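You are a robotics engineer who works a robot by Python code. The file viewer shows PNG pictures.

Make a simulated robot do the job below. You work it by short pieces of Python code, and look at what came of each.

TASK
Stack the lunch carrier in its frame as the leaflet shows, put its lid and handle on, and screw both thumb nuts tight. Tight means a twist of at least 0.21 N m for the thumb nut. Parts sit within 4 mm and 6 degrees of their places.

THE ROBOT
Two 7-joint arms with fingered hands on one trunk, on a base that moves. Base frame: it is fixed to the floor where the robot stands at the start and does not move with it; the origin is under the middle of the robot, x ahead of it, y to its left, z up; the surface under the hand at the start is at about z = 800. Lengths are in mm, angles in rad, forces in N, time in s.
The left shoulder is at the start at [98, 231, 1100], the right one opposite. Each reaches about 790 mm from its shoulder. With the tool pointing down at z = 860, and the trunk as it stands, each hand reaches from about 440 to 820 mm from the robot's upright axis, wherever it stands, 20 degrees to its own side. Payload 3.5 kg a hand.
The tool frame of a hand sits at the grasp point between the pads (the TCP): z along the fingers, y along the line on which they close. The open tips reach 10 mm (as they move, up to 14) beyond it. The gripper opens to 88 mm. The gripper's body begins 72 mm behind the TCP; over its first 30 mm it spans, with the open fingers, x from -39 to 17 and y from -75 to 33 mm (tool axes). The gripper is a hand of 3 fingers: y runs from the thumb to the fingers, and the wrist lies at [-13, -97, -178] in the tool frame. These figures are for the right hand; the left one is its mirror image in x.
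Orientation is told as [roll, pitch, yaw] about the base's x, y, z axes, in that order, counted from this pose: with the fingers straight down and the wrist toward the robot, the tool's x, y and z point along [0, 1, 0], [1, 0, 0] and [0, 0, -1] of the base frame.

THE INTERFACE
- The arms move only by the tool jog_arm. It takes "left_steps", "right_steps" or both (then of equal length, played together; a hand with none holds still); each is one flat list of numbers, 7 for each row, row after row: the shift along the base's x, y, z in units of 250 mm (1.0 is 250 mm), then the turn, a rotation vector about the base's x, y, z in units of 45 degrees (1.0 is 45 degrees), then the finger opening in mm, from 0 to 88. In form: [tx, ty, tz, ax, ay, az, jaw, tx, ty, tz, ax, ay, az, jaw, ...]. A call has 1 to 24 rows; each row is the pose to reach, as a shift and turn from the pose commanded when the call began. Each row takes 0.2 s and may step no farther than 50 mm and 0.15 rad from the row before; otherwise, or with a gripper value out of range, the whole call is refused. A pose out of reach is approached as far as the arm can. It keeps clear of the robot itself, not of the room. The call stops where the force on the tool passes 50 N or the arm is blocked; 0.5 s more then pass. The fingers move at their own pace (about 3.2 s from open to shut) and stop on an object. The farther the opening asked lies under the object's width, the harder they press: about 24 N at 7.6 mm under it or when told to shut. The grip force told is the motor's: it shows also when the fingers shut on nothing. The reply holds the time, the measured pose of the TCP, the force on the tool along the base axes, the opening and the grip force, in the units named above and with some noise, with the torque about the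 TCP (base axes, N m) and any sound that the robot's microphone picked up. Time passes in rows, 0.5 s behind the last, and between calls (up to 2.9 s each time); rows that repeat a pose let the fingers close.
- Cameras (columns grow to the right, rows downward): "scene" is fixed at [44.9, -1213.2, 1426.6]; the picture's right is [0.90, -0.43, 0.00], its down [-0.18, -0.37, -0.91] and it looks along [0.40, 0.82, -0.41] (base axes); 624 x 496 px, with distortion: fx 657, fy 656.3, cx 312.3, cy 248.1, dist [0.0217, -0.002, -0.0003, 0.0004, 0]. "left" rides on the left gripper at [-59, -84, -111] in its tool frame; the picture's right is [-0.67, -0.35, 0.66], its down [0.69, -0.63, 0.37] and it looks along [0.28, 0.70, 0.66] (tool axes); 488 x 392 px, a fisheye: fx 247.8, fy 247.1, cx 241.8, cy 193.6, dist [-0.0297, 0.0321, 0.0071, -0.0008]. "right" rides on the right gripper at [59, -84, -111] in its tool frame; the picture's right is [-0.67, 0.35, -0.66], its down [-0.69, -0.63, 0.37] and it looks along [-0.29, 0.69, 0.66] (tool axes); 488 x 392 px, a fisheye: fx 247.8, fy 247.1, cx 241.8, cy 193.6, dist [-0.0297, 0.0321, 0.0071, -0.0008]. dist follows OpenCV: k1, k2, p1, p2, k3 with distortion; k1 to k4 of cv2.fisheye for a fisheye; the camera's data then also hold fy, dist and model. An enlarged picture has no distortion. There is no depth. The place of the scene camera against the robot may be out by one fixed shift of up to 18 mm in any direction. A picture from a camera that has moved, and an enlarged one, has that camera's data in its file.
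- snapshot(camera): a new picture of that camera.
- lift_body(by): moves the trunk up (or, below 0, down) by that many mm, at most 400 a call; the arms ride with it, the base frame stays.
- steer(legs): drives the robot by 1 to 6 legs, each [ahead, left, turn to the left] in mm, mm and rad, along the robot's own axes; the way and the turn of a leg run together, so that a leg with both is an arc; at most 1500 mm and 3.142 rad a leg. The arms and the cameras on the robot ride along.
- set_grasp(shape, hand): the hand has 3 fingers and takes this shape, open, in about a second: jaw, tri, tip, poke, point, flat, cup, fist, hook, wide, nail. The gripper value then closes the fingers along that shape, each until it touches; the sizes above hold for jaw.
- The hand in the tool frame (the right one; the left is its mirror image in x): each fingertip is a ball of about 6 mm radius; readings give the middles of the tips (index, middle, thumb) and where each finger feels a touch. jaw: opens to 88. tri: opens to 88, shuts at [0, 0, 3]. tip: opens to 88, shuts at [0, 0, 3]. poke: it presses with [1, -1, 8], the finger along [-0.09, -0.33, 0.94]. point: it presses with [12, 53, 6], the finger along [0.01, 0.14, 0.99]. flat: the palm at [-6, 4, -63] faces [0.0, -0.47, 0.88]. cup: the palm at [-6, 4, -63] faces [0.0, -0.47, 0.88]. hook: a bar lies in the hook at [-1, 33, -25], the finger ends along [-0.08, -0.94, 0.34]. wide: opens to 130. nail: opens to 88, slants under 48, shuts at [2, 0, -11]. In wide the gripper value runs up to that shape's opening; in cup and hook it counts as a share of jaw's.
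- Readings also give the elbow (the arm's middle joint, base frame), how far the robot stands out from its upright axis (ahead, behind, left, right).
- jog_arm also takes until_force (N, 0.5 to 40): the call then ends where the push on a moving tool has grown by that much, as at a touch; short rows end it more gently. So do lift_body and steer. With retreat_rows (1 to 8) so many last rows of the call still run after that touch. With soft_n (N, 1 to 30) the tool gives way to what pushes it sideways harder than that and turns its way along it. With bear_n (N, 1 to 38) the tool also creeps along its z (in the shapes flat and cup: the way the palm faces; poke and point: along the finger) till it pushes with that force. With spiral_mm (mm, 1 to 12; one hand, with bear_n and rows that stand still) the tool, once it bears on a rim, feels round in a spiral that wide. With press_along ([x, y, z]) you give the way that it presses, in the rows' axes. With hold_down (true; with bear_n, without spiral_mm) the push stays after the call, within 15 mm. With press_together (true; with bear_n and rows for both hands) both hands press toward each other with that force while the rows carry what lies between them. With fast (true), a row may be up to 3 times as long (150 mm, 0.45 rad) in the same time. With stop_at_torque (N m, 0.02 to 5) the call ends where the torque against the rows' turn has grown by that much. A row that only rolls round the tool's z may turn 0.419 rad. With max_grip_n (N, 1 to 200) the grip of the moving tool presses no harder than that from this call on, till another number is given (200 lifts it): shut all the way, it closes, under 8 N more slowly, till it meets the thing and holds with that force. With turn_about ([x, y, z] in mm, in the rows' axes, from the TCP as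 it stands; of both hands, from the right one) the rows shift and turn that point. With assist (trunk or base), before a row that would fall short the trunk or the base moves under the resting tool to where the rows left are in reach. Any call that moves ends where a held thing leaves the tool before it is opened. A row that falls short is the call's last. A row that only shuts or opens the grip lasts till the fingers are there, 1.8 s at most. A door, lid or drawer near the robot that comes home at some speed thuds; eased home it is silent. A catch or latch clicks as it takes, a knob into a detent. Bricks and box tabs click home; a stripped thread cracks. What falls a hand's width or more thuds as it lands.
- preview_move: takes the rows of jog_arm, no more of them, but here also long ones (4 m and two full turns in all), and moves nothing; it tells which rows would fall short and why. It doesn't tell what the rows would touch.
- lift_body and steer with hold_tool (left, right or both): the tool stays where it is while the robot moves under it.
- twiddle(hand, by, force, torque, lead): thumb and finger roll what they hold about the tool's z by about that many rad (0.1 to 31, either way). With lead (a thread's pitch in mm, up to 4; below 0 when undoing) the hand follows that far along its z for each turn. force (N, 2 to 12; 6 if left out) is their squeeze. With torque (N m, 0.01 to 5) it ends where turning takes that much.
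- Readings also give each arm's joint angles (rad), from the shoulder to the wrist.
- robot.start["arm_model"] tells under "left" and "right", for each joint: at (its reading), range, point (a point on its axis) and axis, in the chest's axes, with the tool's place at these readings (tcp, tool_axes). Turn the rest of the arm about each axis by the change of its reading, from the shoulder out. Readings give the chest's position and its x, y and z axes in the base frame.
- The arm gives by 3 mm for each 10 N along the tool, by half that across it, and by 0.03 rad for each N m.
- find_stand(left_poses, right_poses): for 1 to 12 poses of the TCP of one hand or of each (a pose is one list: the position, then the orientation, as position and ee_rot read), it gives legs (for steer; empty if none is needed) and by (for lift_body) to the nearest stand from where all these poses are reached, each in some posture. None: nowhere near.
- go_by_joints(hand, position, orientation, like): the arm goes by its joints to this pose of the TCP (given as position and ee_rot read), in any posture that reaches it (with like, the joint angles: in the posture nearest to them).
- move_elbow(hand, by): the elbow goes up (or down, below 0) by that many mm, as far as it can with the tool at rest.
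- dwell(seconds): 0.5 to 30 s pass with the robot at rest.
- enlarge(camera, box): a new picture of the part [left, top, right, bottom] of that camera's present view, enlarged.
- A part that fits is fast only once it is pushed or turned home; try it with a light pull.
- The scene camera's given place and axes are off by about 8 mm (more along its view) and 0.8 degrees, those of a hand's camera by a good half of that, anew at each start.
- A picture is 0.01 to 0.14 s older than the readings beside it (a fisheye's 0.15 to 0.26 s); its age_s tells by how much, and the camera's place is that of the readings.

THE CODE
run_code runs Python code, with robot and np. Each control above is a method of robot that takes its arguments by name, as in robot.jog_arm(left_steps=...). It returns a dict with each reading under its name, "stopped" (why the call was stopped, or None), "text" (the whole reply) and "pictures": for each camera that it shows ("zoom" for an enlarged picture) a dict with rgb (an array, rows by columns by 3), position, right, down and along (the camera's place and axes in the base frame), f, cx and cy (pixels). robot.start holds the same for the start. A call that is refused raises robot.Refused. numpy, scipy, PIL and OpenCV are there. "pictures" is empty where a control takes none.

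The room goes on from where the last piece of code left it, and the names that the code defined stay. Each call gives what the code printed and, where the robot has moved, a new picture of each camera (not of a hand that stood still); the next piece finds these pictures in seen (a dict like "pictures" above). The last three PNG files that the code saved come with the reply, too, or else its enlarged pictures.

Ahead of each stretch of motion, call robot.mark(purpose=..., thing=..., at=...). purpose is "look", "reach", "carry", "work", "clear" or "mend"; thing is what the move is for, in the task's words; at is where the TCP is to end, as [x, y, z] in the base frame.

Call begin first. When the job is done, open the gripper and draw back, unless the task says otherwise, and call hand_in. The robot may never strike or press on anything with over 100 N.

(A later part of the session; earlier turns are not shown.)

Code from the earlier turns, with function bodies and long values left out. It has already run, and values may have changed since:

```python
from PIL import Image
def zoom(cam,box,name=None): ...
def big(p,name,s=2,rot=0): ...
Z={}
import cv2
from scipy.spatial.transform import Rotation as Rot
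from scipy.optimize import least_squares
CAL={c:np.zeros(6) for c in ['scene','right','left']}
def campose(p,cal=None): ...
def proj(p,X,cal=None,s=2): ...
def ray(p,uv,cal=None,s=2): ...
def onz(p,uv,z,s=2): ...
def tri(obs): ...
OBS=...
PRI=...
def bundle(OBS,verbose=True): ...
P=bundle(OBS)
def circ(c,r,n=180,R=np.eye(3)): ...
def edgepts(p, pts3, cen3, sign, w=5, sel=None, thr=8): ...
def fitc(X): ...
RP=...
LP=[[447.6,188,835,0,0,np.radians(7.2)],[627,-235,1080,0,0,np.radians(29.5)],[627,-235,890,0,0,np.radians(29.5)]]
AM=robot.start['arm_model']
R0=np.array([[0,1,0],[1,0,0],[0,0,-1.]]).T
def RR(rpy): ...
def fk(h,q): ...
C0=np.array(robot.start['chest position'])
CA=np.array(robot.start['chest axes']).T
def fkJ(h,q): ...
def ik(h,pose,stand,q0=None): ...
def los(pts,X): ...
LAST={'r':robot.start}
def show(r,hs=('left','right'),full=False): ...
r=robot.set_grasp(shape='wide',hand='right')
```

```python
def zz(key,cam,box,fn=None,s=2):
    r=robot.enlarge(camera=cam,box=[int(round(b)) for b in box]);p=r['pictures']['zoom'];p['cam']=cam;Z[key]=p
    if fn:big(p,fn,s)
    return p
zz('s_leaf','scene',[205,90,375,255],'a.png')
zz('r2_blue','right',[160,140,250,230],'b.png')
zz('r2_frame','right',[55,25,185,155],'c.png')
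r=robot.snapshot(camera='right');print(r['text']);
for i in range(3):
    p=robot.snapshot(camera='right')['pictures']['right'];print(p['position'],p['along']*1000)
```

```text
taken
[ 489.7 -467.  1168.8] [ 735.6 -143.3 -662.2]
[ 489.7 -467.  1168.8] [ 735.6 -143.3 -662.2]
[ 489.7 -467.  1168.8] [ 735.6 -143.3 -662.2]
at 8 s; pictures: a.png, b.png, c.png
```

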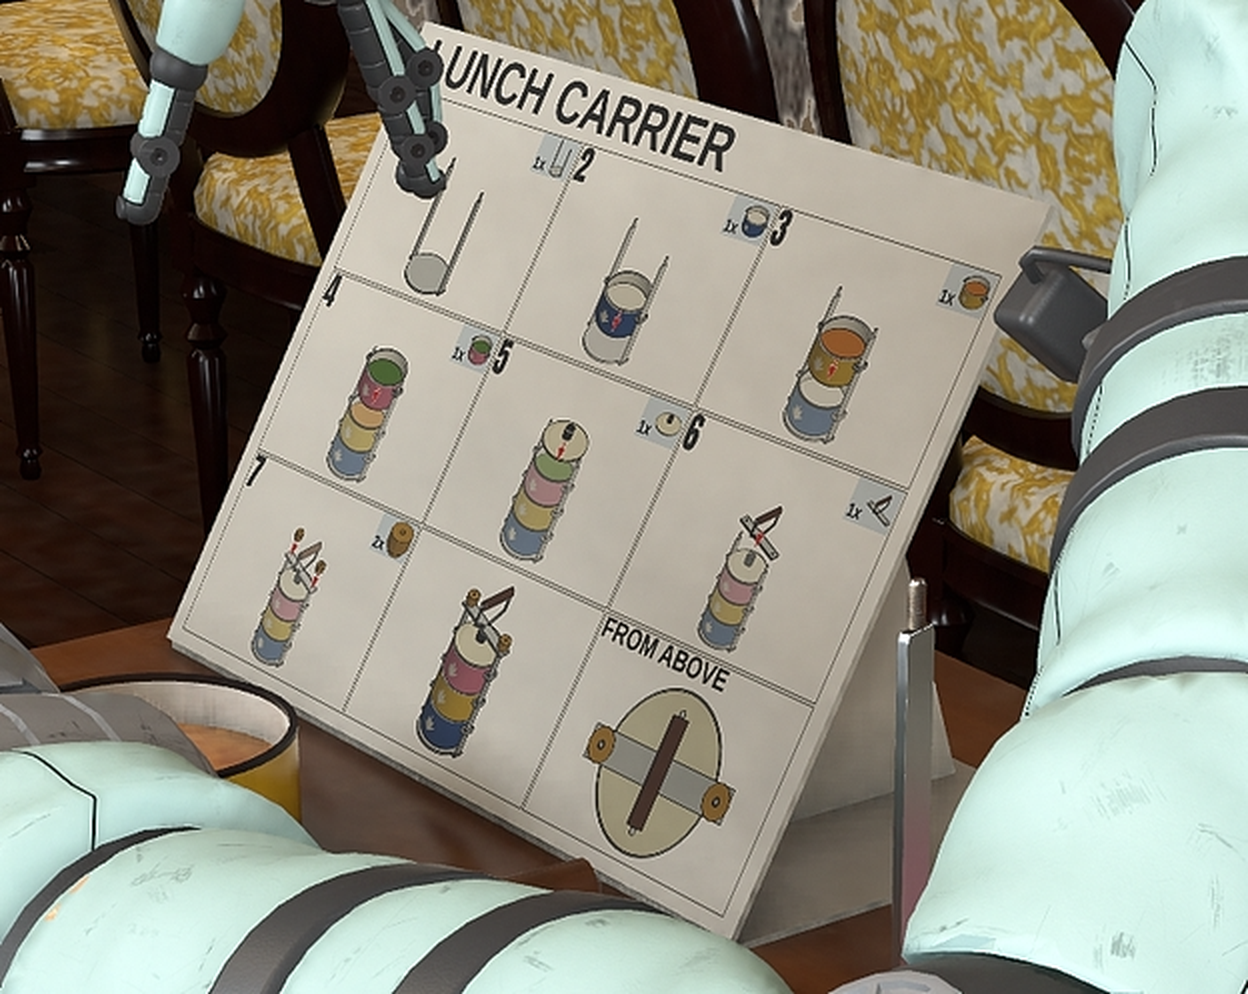

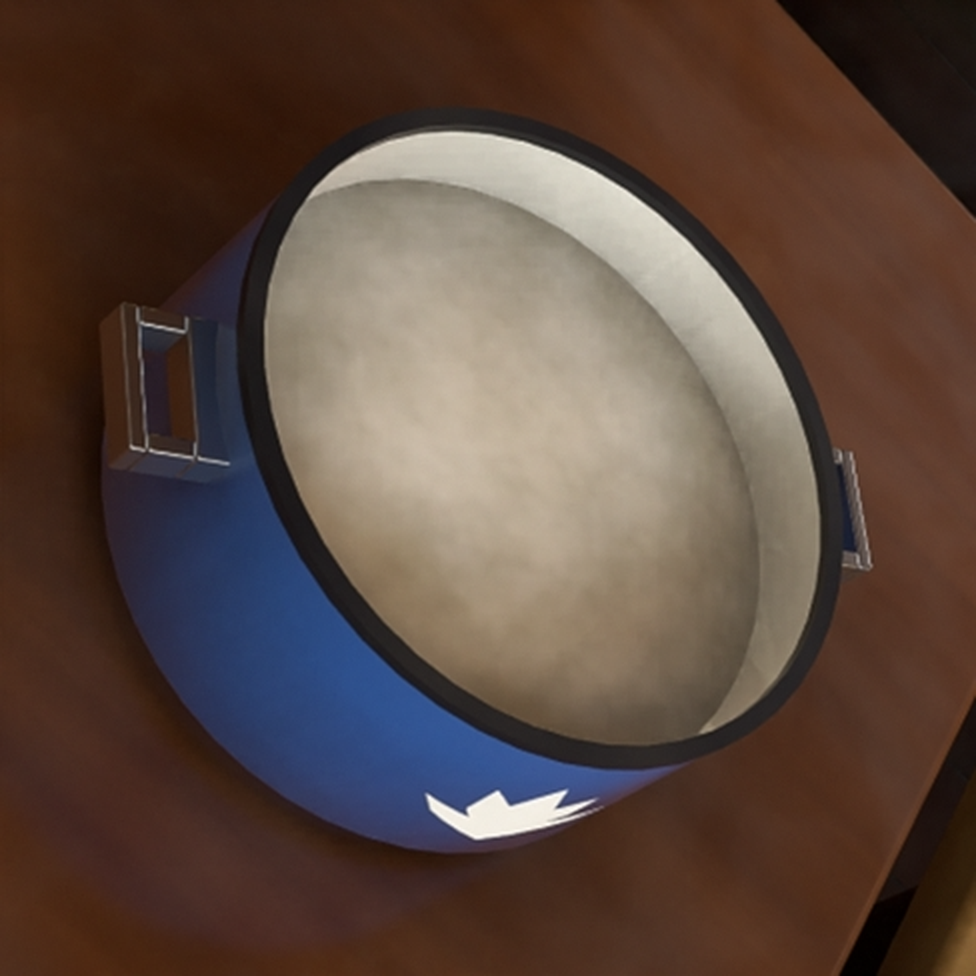

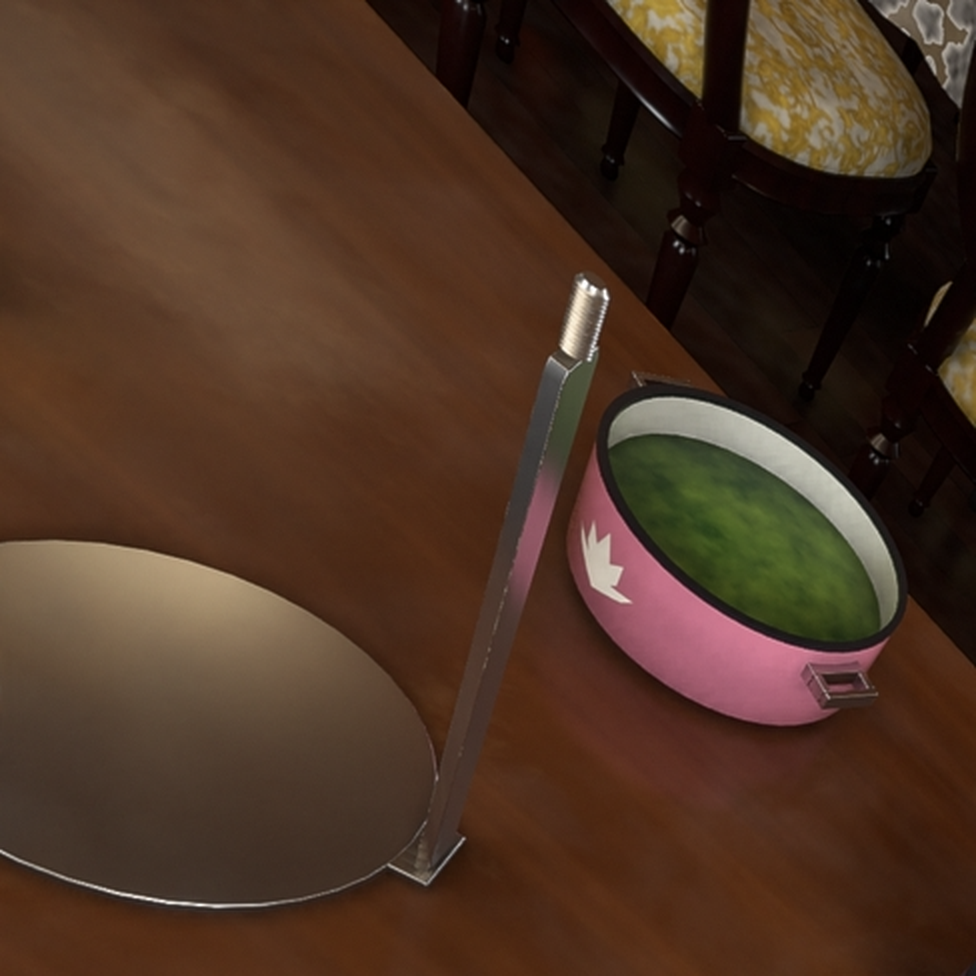

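```python
OBS['tipR'].append(('r2_frame',(591,282)))
OBS['footR'].append(('r2_frame',(426,882)))
OBS['b1']=[('s_blue',(104,305)),('r2_blue',(122,303))]
OBS['b2']=[('s_blue',(100,385)),('r2_blue',(131,448))]
OBS['b3']=[('s_blue',(1175,430)),('r2_blue',(853,452))]
OBS['b4']=[('s_blue',(1191,517)),('r2_blue',(872,569))]
OBS['bl']=[('s_blue',(623,812)),('r2_blue',(477,839))]
OBS['p1']=[('s_pink',(741,606)),('r2_frame',(829,697))]
OBS['p2']=[('s_pink',(874,587)),('r2_frame',(878,692)),('r_frame',(797,654))]
P=bundle(OBS)
BL=np.mean([P['b%d'%i] for i in (1,2,3,4)],0);d=P['b1']+P['b2']-P['b3']-P['b4'];yawB=np.arctan2(d[1],d[0])-np.pi/2
print(BL,np.degrees(yawB),np.linalg.norm(d)/2)
from scipy.interpolate import PchipInterpolator
CMD={}
def sync(h,r=None):
    r=r or LAST['r'];CMD[h]=[np.array(r[h+'_position'],float),np.array(r[h+'_ee_rot'],float),CMD.get(h,[0,0,88])[2]]
sync('left');sync('right');CMD['right'][2]=130
def path(h,wps,n,ease=True):
    # wps: list of [x,y,z,roll,pitch,yaw,jaw]
    W=np.array([np.r_[CMD[h][0],CMD[h][1],CMD[h][2]]]+[list(w) for w in wps],float)
    d=np.diff(W,axis=0);L=np.sqrt((d[:,:3]**2).sum(1)+((200*d[:,3:6])**2).sum(1))+1e-3
    s=np.r_[0,np.cumsum(L)]/L.sum();t=np.arange(1,n+1)/n
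    if ease: t=0.3*t+0.7*(0.5-0.5*np.cos(np.pi*t))
    return PchipInterpolator(s,W)(t)
def rows(h,Q):
    p0,r0,_=CMD[h];out=[]
    for q in Q:
        rv=Rot.from_matrix(RR(q[3:6])@RR(r0).T).as_rotvec()
        out+=list((q[:3]-p0)/250)+list(rv/(np.pi/4))+[round(q[6],3)]
    return [float(x) for x in out]
def go(n,left=None,right=None,preview=False,ease=True,hold=0,full=False,**kw):
    Q={h:path(h,w,n,ease) for h,w in (('left',left),('right',right)) if w is not None}
    Q={h:np.vstack([q]+[q[-1]]*hold) for h,q in Q.items()}
    a={h+'_steps':rows(h,q) for h,q in Q.items()}
    if preview: print(robot.preview_move(**a)['text']);return
    r=robot.jog_arm(**a,**kw);show(r,list(Q),full)
    for h,q in Q.items():
        CMD[h]=[q[-1,:3].copy(),q[-1,3:6].copy(),q[-1,6]]
        if r['stopped'] or 'bear_n' in kw or 'soft_n' in kw: sync(h,r)
    return r
go(14,right=[[BL[0]-40,BL[1]-8,960,0,0,yawB-.12,130],[BL[0],BL[1],878,0,0,yawB,130]],preview=True)
```

```text
tipL [ 594.44 -175.23 1016.03] [np.float64(0.15), np.float64(0.14), np.float64(0.09)]
tipR [ 661.17 -292.61 1016.27] [np.float64(0.28), np.float64(0.34), np.float64(0.5), np.float64(0.27)]
leaf [804.91  54.48 808.95] [np.float64(0.3), np.float64(0.26), np.float64(0.51)]
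footR [ 654.95 -301.11  808.43] [np.float64(0.35), np.float64(0.72), np.float64(0.47)]
footL [ 584.82 -177.79  807.5 ] [np.float64(0.01), np.float64(0.01)]
nut2 [656.02 -76.72 823.06] [np.float64(0.33), np.float64(0.4), np.float64(0.23)]
nut1 [ 435.01 -213.35  821.16] [np.float64(0.09), np.float64(0.09)]
H1 [496.75  42.27 808.13] [np.float64(0.28), np.float64(0.28), np.float64(0.06)]
H2 [516.97 -91.31 808.12] [np.float64(0.04), np.float64(0.24), np.float64(0.21)]
c1 [ 506.45 -105.95  807.79] [np.float64(0.19), np.float64(0.34), np.float64(0.15)]
c2 [ 531.25 -102.19  807.94] [np.float64(0.19), np.float64(0.32), np.float64(0.17)]
c3 [482.13  52.89 807.5 ] [np.float64(0.02), np.float64(0.02)]
knob [ 582.85 -446.08  839.49] [np.float64(0.44), np.float64(0.1), np.float64(0.38)]
ylug1 [446.05 113.79 850.39] [np.float64(0.08), np.float64(0.08)]
ylug2 [470.37 117.77 850.34] [np.float64(0.14), np.float64(0.14)]
b1 [ 740.69 -419.64  853.3 ] [np.float64(0.04), np.float64(0.04)]
b2 [ 725.11 -438.69  853.51] [np.float64(0.04), np.float64(0.04)]
b3 [ 855.69 -513.24  854.8 ] [np.float64(0.05), np.float64(0.05)]
b4 [ 840.41 -531.99  854.47] [np.float64(0.06), np.float64(0.06)]
bl [ 753.24 -522.47  823.55] [np.float64(0.02), np.float64(0.02)]
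p1 [ 806.46 -297.94  854.01] [np.float64(0.18), np.float64(0.18)]
p2 [ 830.54 -301.33  854.14] [np.float64(0.19), np.float64(0.7), np.float64(0.57)]
scene [1.81 6.44 3.67] [-0.33 -0.2  -0.8 ]
right [ 0.46 -1.13 -1.69] [-0.09  0.21  0.06]
left [ 0.26  1.47 -0.14] [ 0.21 -0.51 -0.38]
[ 790.47 -475.89  854.02] 50.93715679910321 148.30170254259392
every row is in reach
right fingertips at the last pose, as now bent (base frame): [[830.0, -418.0, 892.0], [841.0, -427.0, 891.0], [745.0, -531.0, 893.0]]
at 8 s; pictures: scene, right
```

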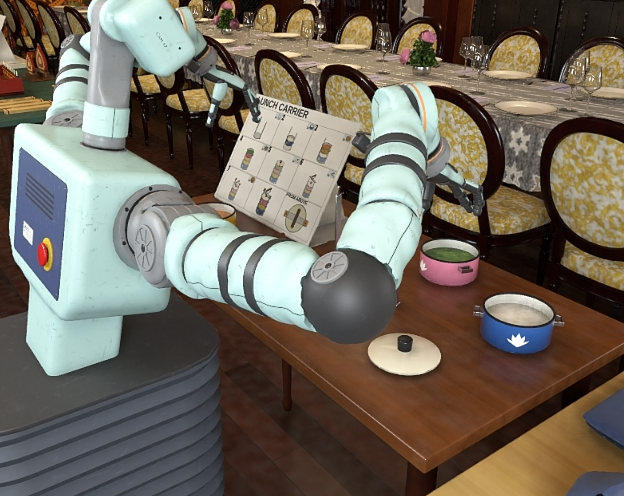

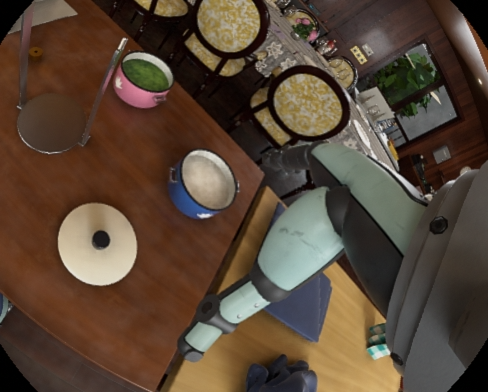

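```python
GROUPS=[['b1','b2','b3','b4','p1','p2','ylug1','ylug2'],['H1','H2','c1','c2','c3'],['nut1','nut2'],['tipL','tipR'],['footL','footR']]
PN={}
def pkey(p): return (p['cam'],)+tuple(np.round(p['position'],1))
def campose(p,cal=None):
    cal=cal or {**CAL,**PN}
    d=cal[p['cam']]+cal.get(pkey(p),0)
    if 'R' not in p:
        R=np.array([p['right'],p['down'],p['along']]).T
        u,_,vt=np.linalg.svd(R);p['R']=u@vt
    R=p['R']
    return np.array(p['position'])+R@d[:3], R@cv2.Rodrigues(np.array(d[3:]))[0]
FIX={}
def bundle(OBS,verbose=True):
    names=list(OBS);cams=list(CAL)
    pk=sorted({pkey(Z[k]) for n in names for k,_ in OBS[n] if Z[k]['cam']!='scene'});keys=cams+pk;m=6*len(keys)
    x0=np.concatenate([CAL[c] for c in cams]+[PN.get(k,np.zeros(6)) for k in pk]+[FIX[n][0] if n in FIX else tri(OBS[n]) for n in names])
    def f(x):
        cal={c:x[6*i:6*i+6] for i,c in enumerate(keys)};P=dict(zip(names,x[m:].reshape(-1,3)));r=[]
        for n,X in P.items():
            for k,uv in OBS[n]:
                c,d=ray(Z[k],uv,cal);v=X-c;r.append((v-d*(v@d))/0.3)
        for c in cams:r.append(cal[c]/PRI[c])
        for c in pk:r.append(cal[c]/np.array([.4,.4,.4,.0015,.0015,.0015]))
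        for g in GROUPS:
            z=np.array([P[n][2] for n in g if n in P]);r.append((z-z.mean())/.2)
        for n in FIX:r.append((P[n]-FIX[n][0])/FIX[n][1])
        return np.concatenate(r)
    s=least_squares(f,x0,x_scale='jac',max_nfev=8)
    for i,c in enumerate(keys):(CAL if c in CAL else PN)[c]=s.x[6*i:6*i+6]
    P=dict(zip(names,s.x[m:].reshape(-1,3)));i=0
    for n in names:
        e=[]
        for _ in OBS[n]: e.append(np.linalg.norm(s.fun[i:i+3])*.3);i+=3
        if verbose:print(n,P[n],np.array(e))
    for c in cams:print(c,CAL[c][:3],np.degrees(CAL[c][3:]))
    for c in pk:print(c[0],np.array(c[1:]),PN[c][:3],np.degrees(PN[c][3:]))
    return P
P=bundle(OBS)
BL=np.mean([P['b%d'%i] for i in (1,2,3,4)],0);print(BL)
robot.mark(purpose='reach',thing='blue tin',at=[float(BL[0]),float(BL[1]),838])
r=go(14,right=[[BL[0]-40,BL[1]-8,960,0,0,yawB-.12,130],[BL[0],BL[1],870,0,0,yawB,130]])
zz('s3','scene',[450,240,590,360],'a.png')
zz('r3','right',[120,110,380,380],'b.png')
```

```text
tipL [ 594.39 -177.97 1014.21] [0.26 0.18 0.2 ]
tipR [ 660.4  -295.67 1014.09] [0.21 0.39 0.43 0.13]
leaf [803.94  50.3  806.02] [0.22 0.29 0.47]
footR [ 652.41 -303.96  806.38] [0.33 0.77 0.48]
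footL [ 582.87 -180.53  806.34] [0.06 0.04]
nut2 [654.77 -79.84 821.18] [0.29 0.38 0.21]
nut1 [ 433.24 -215.22  821.17] [0.07 0.07]
H1 [496.23  39.93 807.45] [0.31 0.31 0.18]
H2 [515.68 -93.66 807.37] [0.06 0.24 0.23]
c1 [ 505.04 -108.29  807.3 ] [0.23 0.31 0.15]
c2 [ 529.82 -104.68  807.29] [0.1  0.4  0.26]
c3 [481.56  50.4  807.34] [0.02 0.02]
knob [ 579.88 -448.46  838.06] [0.38 0.13 0.25]
ylug1 [446.16 111.27 850.54] [0.06 0.06]
ylug2 [470.39 114.99 850.49] [0.21 0.19]
b1 [ 737.75 -422.77  850.5 ] [0.13 0.07]
b2 [ 722.33 -441.57  850.55] [0.04 0.02]
b3 [ 852.35 -516.74  850.57] [0.08 0.07]
b4 [ 836.88 -535.43  850.54] [0.05 0.04]
bl [ 749.6  -525.49  820.46] [0.02 0.02]
p1 [ 803.92 -301.72  850.56] [0.09 0.09]
p2 [ 827.99 -305.21  850.56] [0.14 0.43 0.33]
scene [0.37 4.62 3.26] [-0.51 -0.12 -0.25]
right [ 1.39 -0.62 -0.74] [-0.65 -0.07  0.13]
left [ 0.98 -0.7   1.16] [ 0.16 -0.12 -0.09]
left [ 381.8  -18.6 1216.2] [ 0.01 -0.01  0.01] [ 0.01 -0.   -0.  ]
right [ 337.3 -313.2 1167.5] [ 0.24 -0.04 -0.25] [0.06 0.07 0.02]
right [ 489.7 -467.  1168.8] [-0.22  0.03  0.25] [-0.08 -0.07 -0.02]
[ 787.33 -479.13  850.54]
t 11.2 stopped: None
right [787.1, -479.0, 871.1] [-0.002, -0.002, 0.886] F [-0.2, 0.0, 0.9] T [0.03, 0.02, -0.01] gap 129.8 grip 0.2 tips [[5.0, 69.9, -12.9], [-8.9, 71.3, -11.2], [0.9, -70.3, -12.8]] elbow [462.2, -628.7, 987.7] q [0.935, 1.077, -0.312, 1.264, 1.897, -1.503, -0.122]
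right joints allow a turn about the tool's z of : [2.269, -0.698]
at 11 s; pictures: scene, right, a.png, b.png
```

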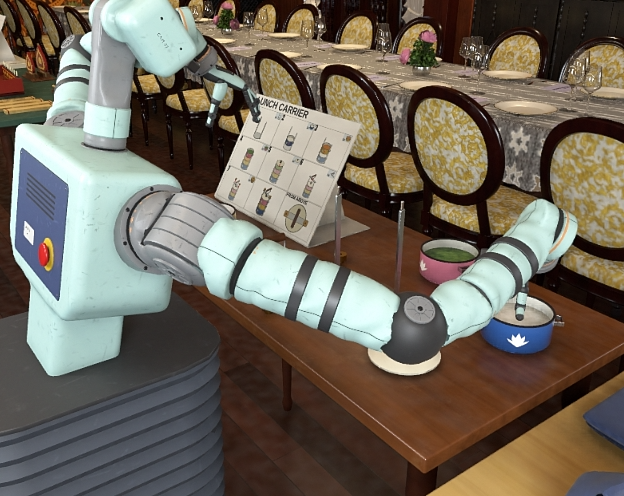

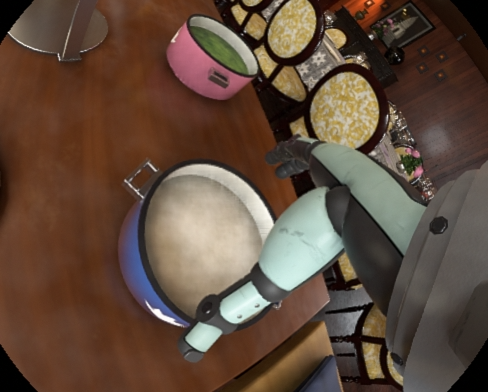

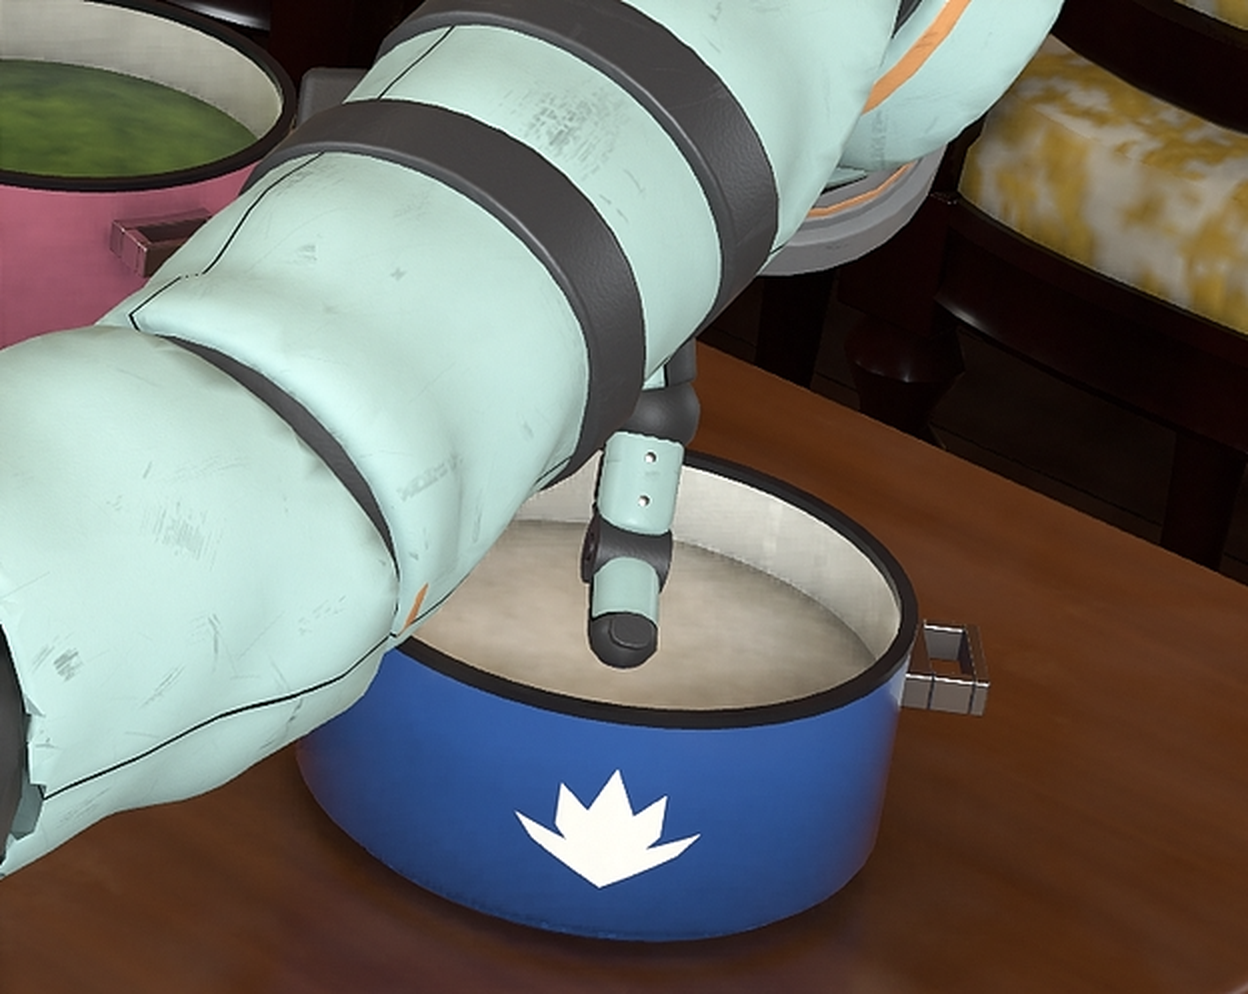

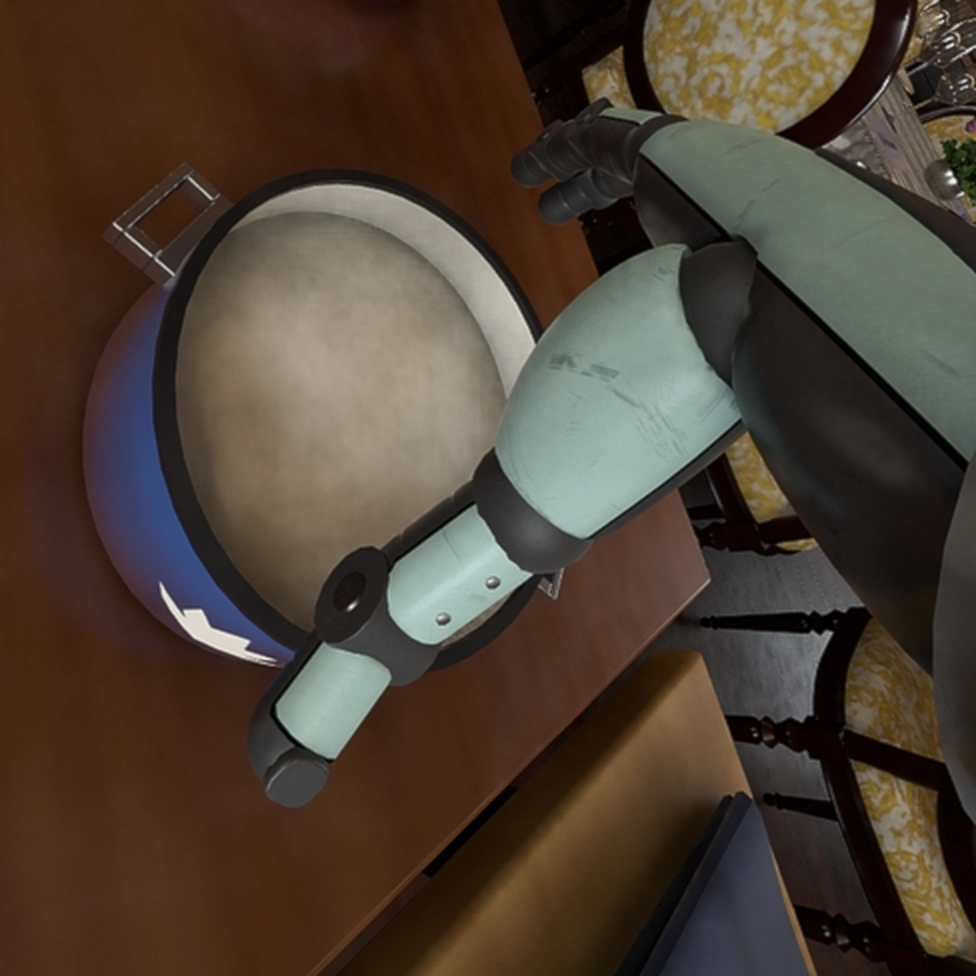

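```python
OBS['b1'].append(('r3',(185,162)));OBS['b2'].append(('r3',(102,237)));OBS['b4'].append(('r3',(555,600)))
def T(h,r=None):
    r=r or LAST['r'];return np.array(r[h+'_position']),RR(r[h+'_ee_rot'])
def tips(h,r=None):
    r=r or LAST['r'];p,R=T(h,r);return p+np.array(r[h+'_fingertips'])@R.T
P=bundle(OBS,False)
BL=np.mean([P['b%d'%i] for i in (1,2,3,4)],0);print(BL)
print(proj(Z['s3'],tips('right')),proj(Z['r3'],tips('right')))
zz('r3b','right',[165,10,265,110],'a.png');zz('r3c','right',[35,20,105,90],'b.png')
print(proj(Z['r3b'],[P['p1'],P['p2']]),proj(Z['r3c'],P['footR']))
```

```text
scene [2.79 5.35 2.3 ] [-0.49 -0.13 -0.27]
right [ 2.31 -1.48  1.29] [-0.67 -0.06  0.17]
left [ 0.54 -1.75  2.75] [ 0.17 -0.17 -0.1 ]
left [ 381.8  -18.6 1216.2] [ 0.01 -0.02  0.02] [ 0.01 -0.01 -0.  ]
right [ 337.3 -313.2 1167.5] [ 0.12 -0.06 -0.31] [ 0.1   0.04 -0.01]
right [ 489.7 -467.  1168.8] [-0.13  0.16  0.4 ] [-0.06 -0.06 -0.09]
right [ 686.2 -508.7  982.4] [ 0.04 -0.11 -0.08] [-0.07  0.01  0.11]
[ 790.47 -479.64  849.55]
[[578.44 311.72]
 [643.84 322.89]
 [623.93 635.69]] [[532.63 172.46]
 [559.43 206.17]
 [294.79 730.91]]
[[497.84 695.62]
 [625.93 783.72]] [483.37 598.24]
at 11 s; pictures: a.png, b.png
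```

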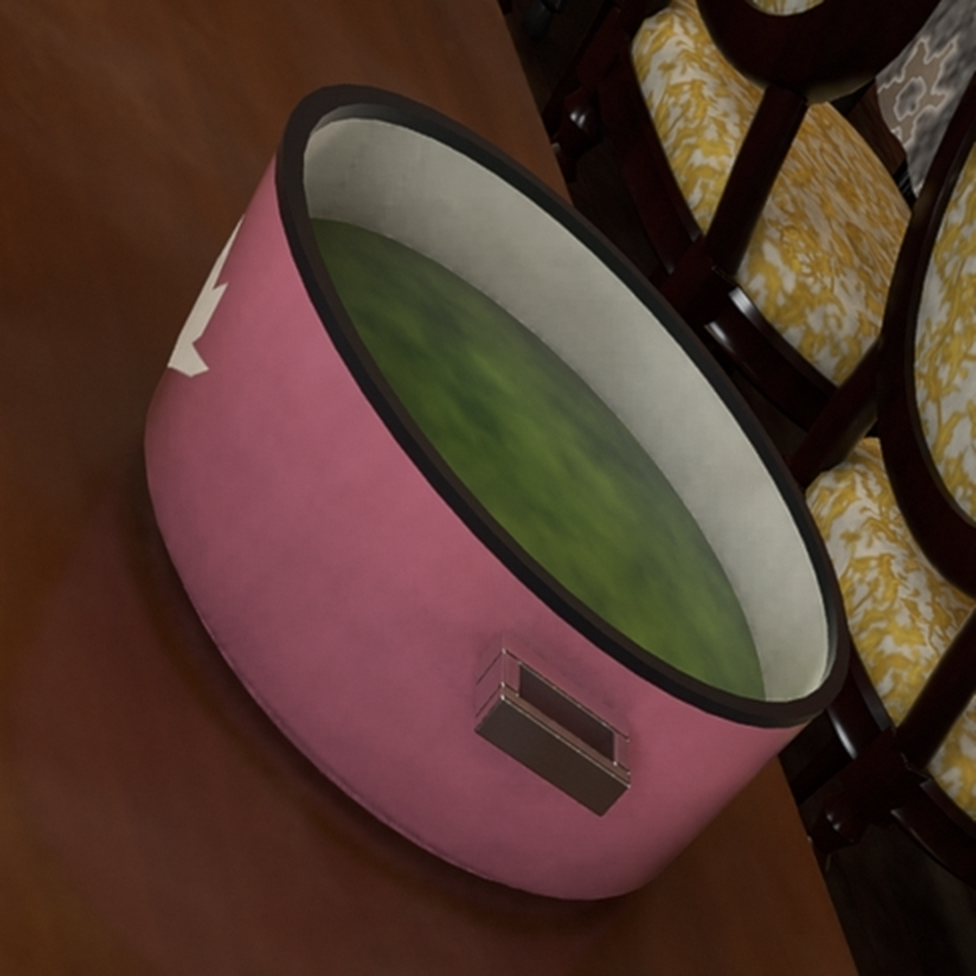

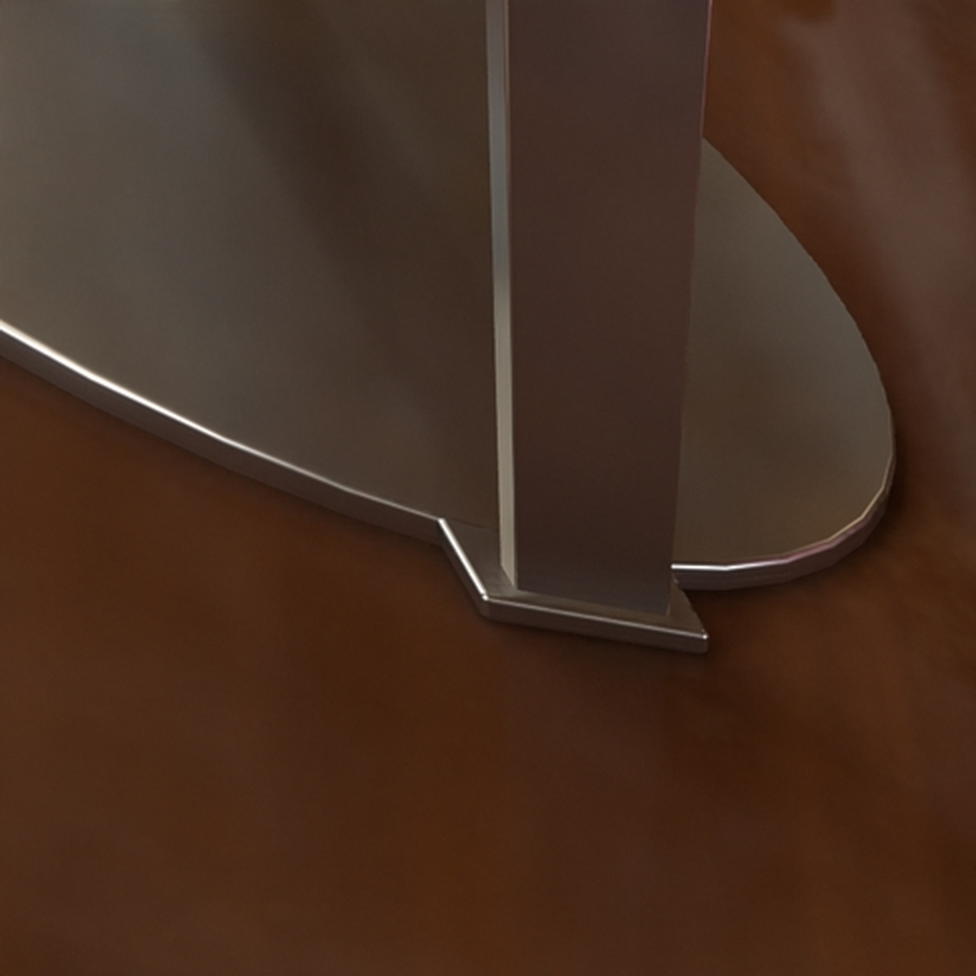

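```python
OBS['p1'].append(('r3b',(502,697)));OBS['p2'].append(('r3b',(629,786)));OBS['footR'].append(('r3c',(485,598)))
OBS['footR2']=[('r3c',(706,634)),('s_frame',(846,862)),('r2_frame',(465,838))];GROUPS[-1].append('footR2')
tp=tips('right')
OBS['f0']=[('r3',(530,170))];FIX['f0']=(tp[0],.7)
OBS['f1']=[('r3',(556,206))];FIX['f1']=(tp[1],.7)
OBS['f2']=[('s3',(622,636))];FIX['f2']=(tp[2],.7)
P=bundle(OBS)
BL=np.mean([P['b%d'%i] for i in (1,2,3,4)],0);d=P['b1']+P['b2']-P['b3']-P['b4'];yawB=np.arctan2(d[1],d[0])-np.pi/2;print(BL,yawB)
# grasp middle lies at tool (-0.6,0.2)
g=BL-RR([0,0,yawB])@[-.6,.1,0]
r=go(6,right=[[g[0],g[1],860,0,0,yawB,130],[g[0],g[1],832,0,0,yawB,130]],until_force=6)
zz('s3x','scene',[450,260,590,380],'a.png')
zz('r4','right',[120,110,380,380],'b.png')
```

```text
tipL [ 596.98 -178.4  1014.37] [0.24 0.14 0.2 ]
tipR [ 663.1  -296.43 1014.27] [0.16 0.43 0.44 0.07]
leaf [807.72  50.99 805.52] [0.24 0.28 0.49]
footR [ 655.26 -304.65  805.87] [0.33 0.81 0.42 0.21]
footL [ 585.62 -180.83  805.81] [0.08 0.05]
nut2 [657.85 -79.79 820.71] [0.27 0.41 0.23]
nut1 [ 435.46 -215.68  820.66] [0.12 0.1 ]
H1 [498.82  40.45 806.85] [0.28 0.3  0.2 ]
H2 [518.28 -93.63 806.77] [0.06 0.25 0.23]
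c1 [ 507.6 -108.3  806.7] [0.23 0.31 0.15]
c2 [ 532.46 -104.69  806.69] [0.11 0.4  0.27]
c3 [484.12  50.93 806.74] [0.03 0.03]
knob [ 582.51 -449.56  837.5 ] [0.37 0.1  0.27]
ylug1 [448.58 112.01 850.07] [0.03 0.03]
ylug2 [472.91 115.74 850.02] [0.23 0.21]
b1 [ 741.23 -423.32  850.03] [0.37 0.31 0.6 ]
b2 [ 724.81 -443.49  850.13] [0.54 1.05 1.42]
b3 [ 856.05 -518.01  850.11] [0.09 0.08]
b4 [ 840.9  -536.35  850.  ] [0.26 0.5  0.64]
bl [ 752.92 -526.75  819.83] [0.01 0.01]
p1 [ 807.62 -302.17  850.08] [0.12 0.06 0.09]
p2 [ 831.68 -305.83  850.1 ] [0.19 0.47 0.39 0.11]
footR2 [ 674.76 -293.94  805.82] [0.46 0.25 0.38]
f0 [ 827.24 -421.32  884.23] [0.08]
f1 [ 838.91 -429.49  882.17] [0.06]
f2 [ 742.12 -533.    883.89] [0.05]
scene [1.85 5.25 0.14] [-0.48 -0.08 -0.27]
right [ 3.02 -1.12  0.56] [-0.65 -0.06  0.18]
left [-0.08 -1.96  1.92] [ 0.2  -0.18 -0.07]
left [ 381.8  -18.6 1216.2] [-0.   -0.02  0.01] [ 0.01 -0.01 -0.  ]
right [ 337.3 -313.2 1167.5] [ 0.11 -0.13 -0.28] [0.1  0.05 0.01]
right [ 489.7 -467.  1168.8] [-0.05  0.17  0.37] [-0.06 -0.04 -0.04]
right [ 686.2 -508.7  982.4] [-0.02 -0.05 -0.1 ] [-0.07 -0.01  0.03]
[ 790.74 -480.29  850.07] 0.8886037962130215
t 13.4 stopped: stopped in row 6 (right hand): the force on the tool changed by as much as was asked; the commanded pose now lies on the row's line, as far along as the tool got
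right [789.6, -480.3, 843.4] [-0.006, 0.004, 0.885] F [-1.7, -0.2, 2.6] T [-0.14, 0.07, -0.01] gap 129.8 grip 0.1 tips [[5.0, 69.9, -12.9], [-8.9, 71.3, -11.2], [-0.3, -71.7, -12.2]] elbow [458.9, -625.2, 978.5] q [0.916, 1.037, -0.318, 1.213, 1.855, -1.463, -0.183]
right_touch : [None, None, [-0.1, -57.8, -15.3]]
right joints allow a turn about the tool's z of : [2.793, -0.698]
stopped in row 6 (right hand) : the force on the tool changed by as much as was asked; the commanded pose now lies on the row's line, as far along as the tool got
at 13 s; pictures: scene, right, a.png, b.png
```

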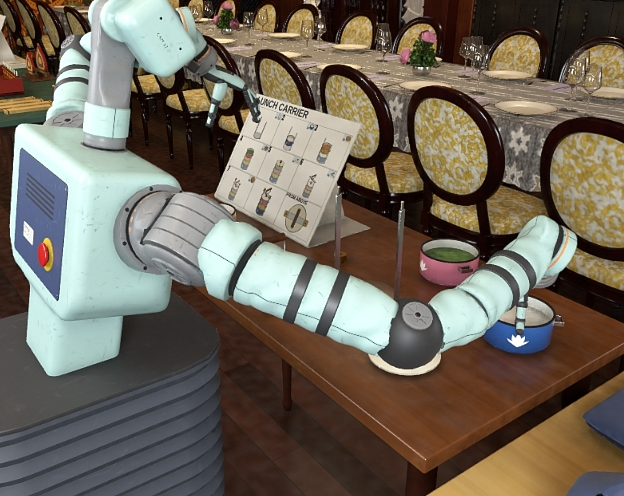

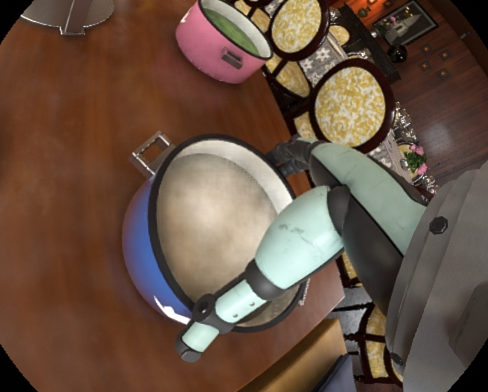

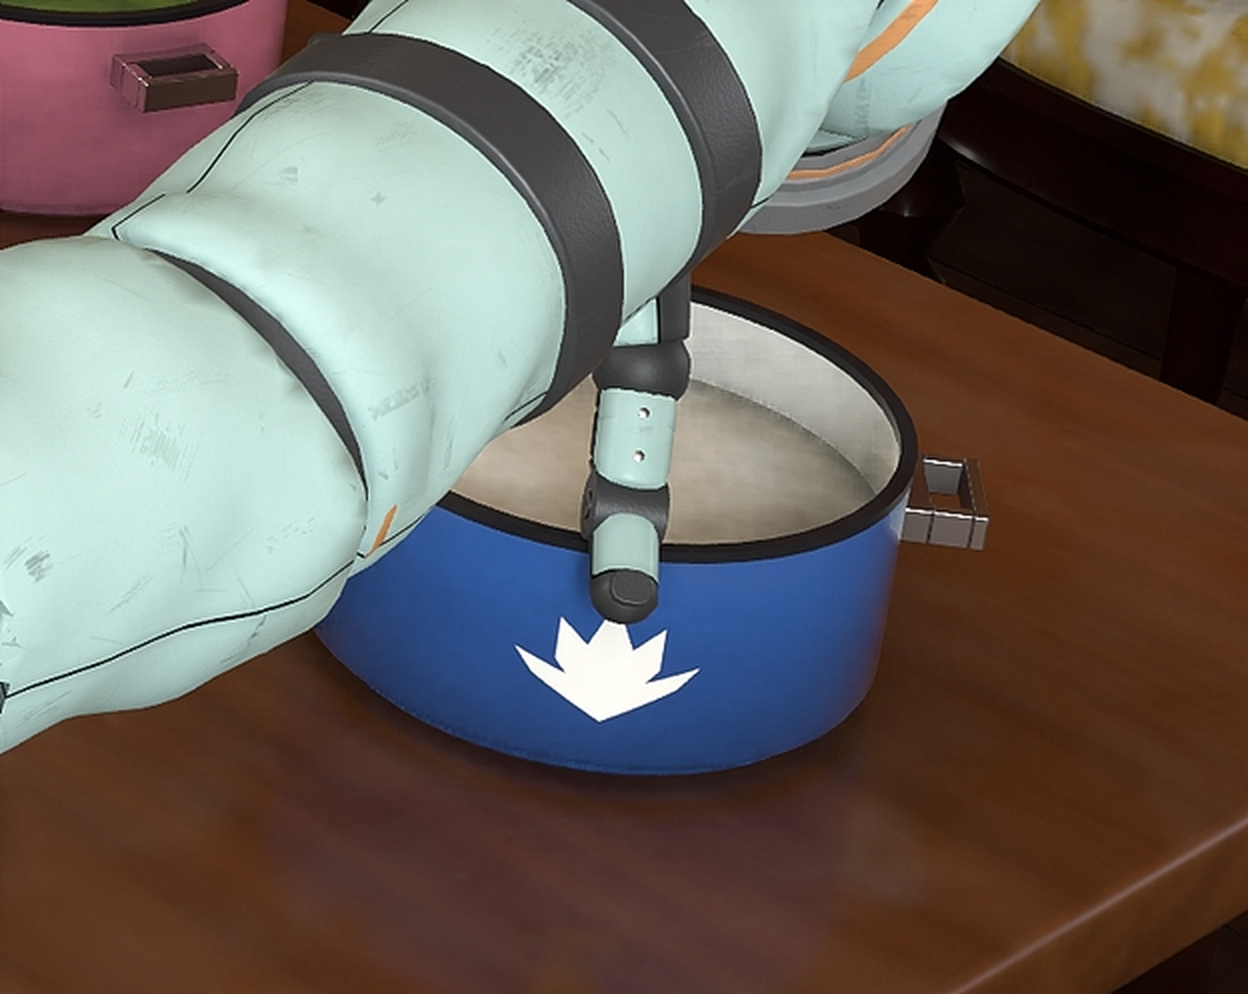

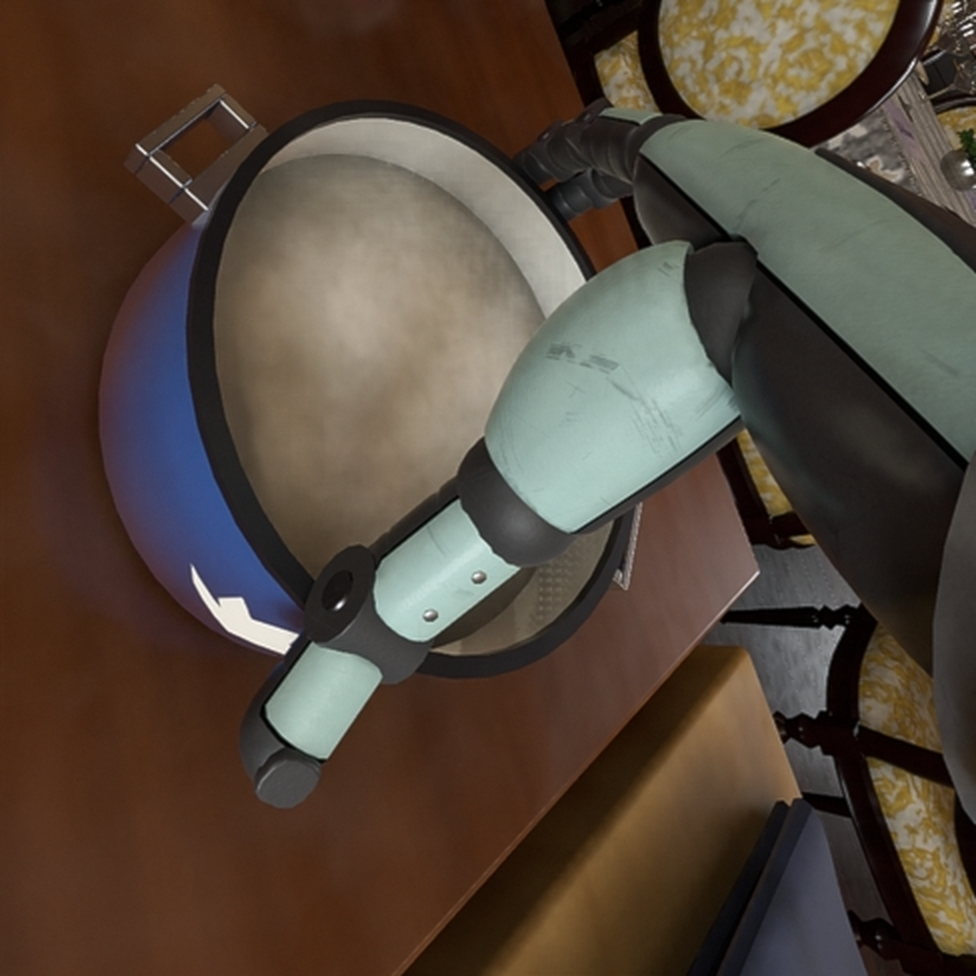

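```python
zz('l4','left',[385,0,445,45],'a.png')
def ontool(p,uv,h,x,r=None):
    c,d=ray(p,uv);t,R=T(h,r);c=R.T@(c-t);d=R.T@d;return c+d*(x-c[0])/d[0]
print('IP',ontool(Z['r4'],(335,592),'right',8),'MCP',ontool(Z['r4'],(520,505),'right',0))
print('IP',ontool(Z['r4'],(347,592),'right',9))
for x in (11,14,17):print(x,'DIP',ontool(Z['r4'],(552,135),'right',x),'PIP',ontool(Z['r4'],(598,105),'right',x))
zz('r4b','right',[260,125,340,190],'b.png')
print(robot.snapshot(camera='left')['text'])
```

```text
IP [  8.   -55.07 -24.29] MCP [  0.   -39.03 -47.29]
IP [  9.   -55.73 -29.26]
11 DIP [ 11.    63.8  -29.41] PIP [ 11.    63.94 -44.25]
14 DIP [ 14.    53.95 -35.05] PIP [ 14.    54.07 -48.89]
17 DIP [ 17.    44.09 -40.68] PIP [ 17.    44.21 -53.53]
taken
at 13 s; pictures: a.png, b.png
```

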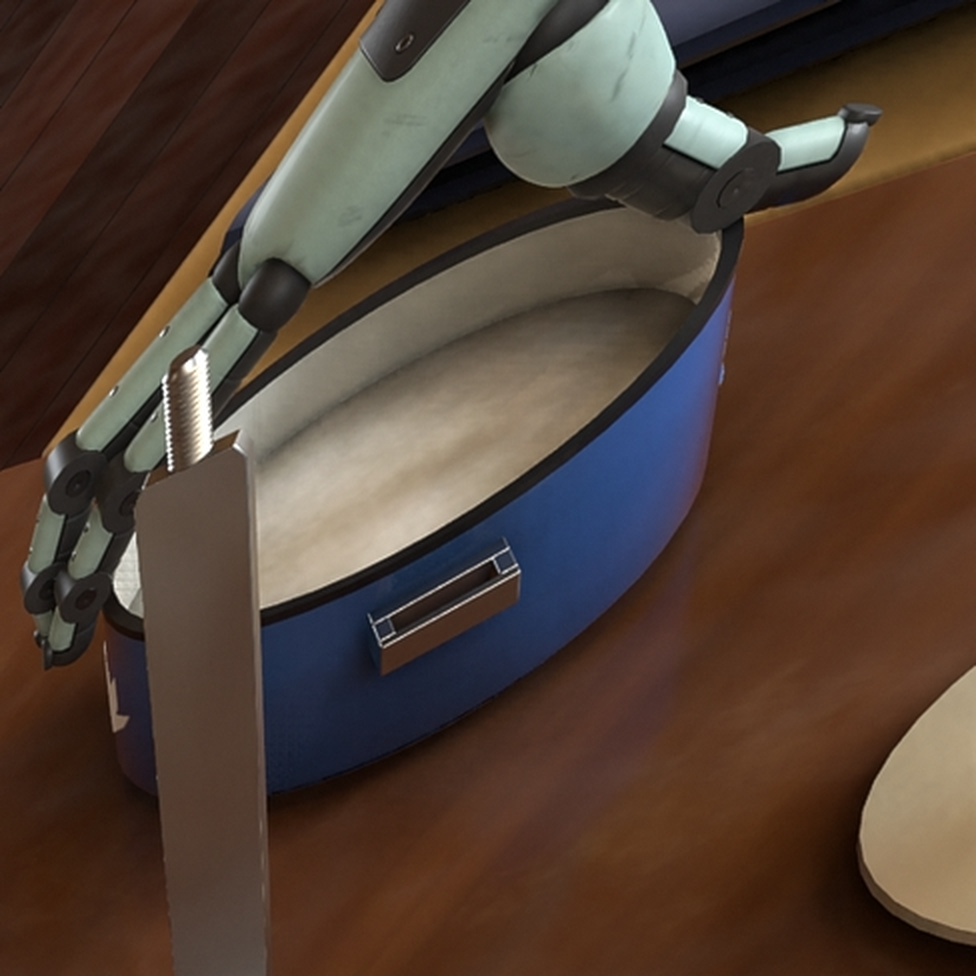

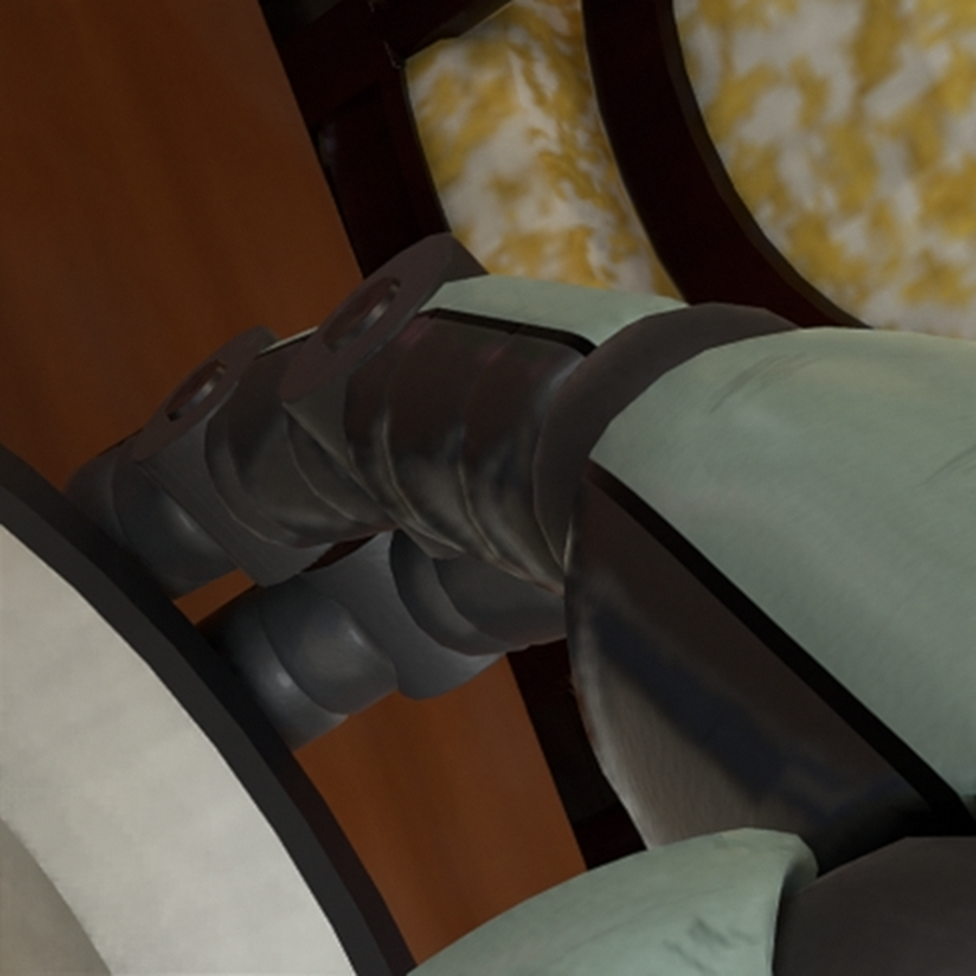

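```python
def rect(p,o,ex,ey,rx,ry,sc=6,fn='a.png',grid=10):
    xs=np.arange(rx[0],rx[1],1/sc);ys=np.arange(ry[0],ry[1],1/sc);X,Y=np.meshgrid(xs,ys)
    uv=proj(p,np.array(o)+X.reshape(-1,1)*np.array(ex)+Y.reshape(-1,1)*np.array(ey),s=1).reshape(*X.shape,2).astype(np.float32)
    im=cv2.remap(np.uint8(255*(np.float32(p['rgb'])/255)**.7),uv[...,0],uv[...,1],cv2.INTER_CUBIC)
    if grid:
        for x in range(int(np.ceil(rx[0]/grid))*grid,int(rx[1]),grid):
            cv2.putText(im,str(x),(int((x-rx[0])*sc)-8,12),0,.4,(255,255,0))
            for y in range(int(np.ceil(ry[0]/grid))*grid,int(ry[1]),grid):
                cv2.drawMarker(im,(int(round((x-rx[0])*sc)),int(round((y-ry[0])*sc))),(0,255,0),cv2.MARKER_CROSS,5)
                cv2.putText(im,str(y),(0,int((y-ry[0])*sc)+4),0,.4,(255,255,0))
    if fn:Image.fromarray(im).save(fn)
    return im
t,R=T('right')
rect(Z['l4'],t,R[:,1],R[:,2],(-95,95),(-100,45),fn='a.png')
rect(Z['l4'],t+7*R[:,0],R[:,1],R[:,2],(-95,95),(-100,45),fn='b.png');
```

```text
at 13 s; pictures: a.png, b.png
```

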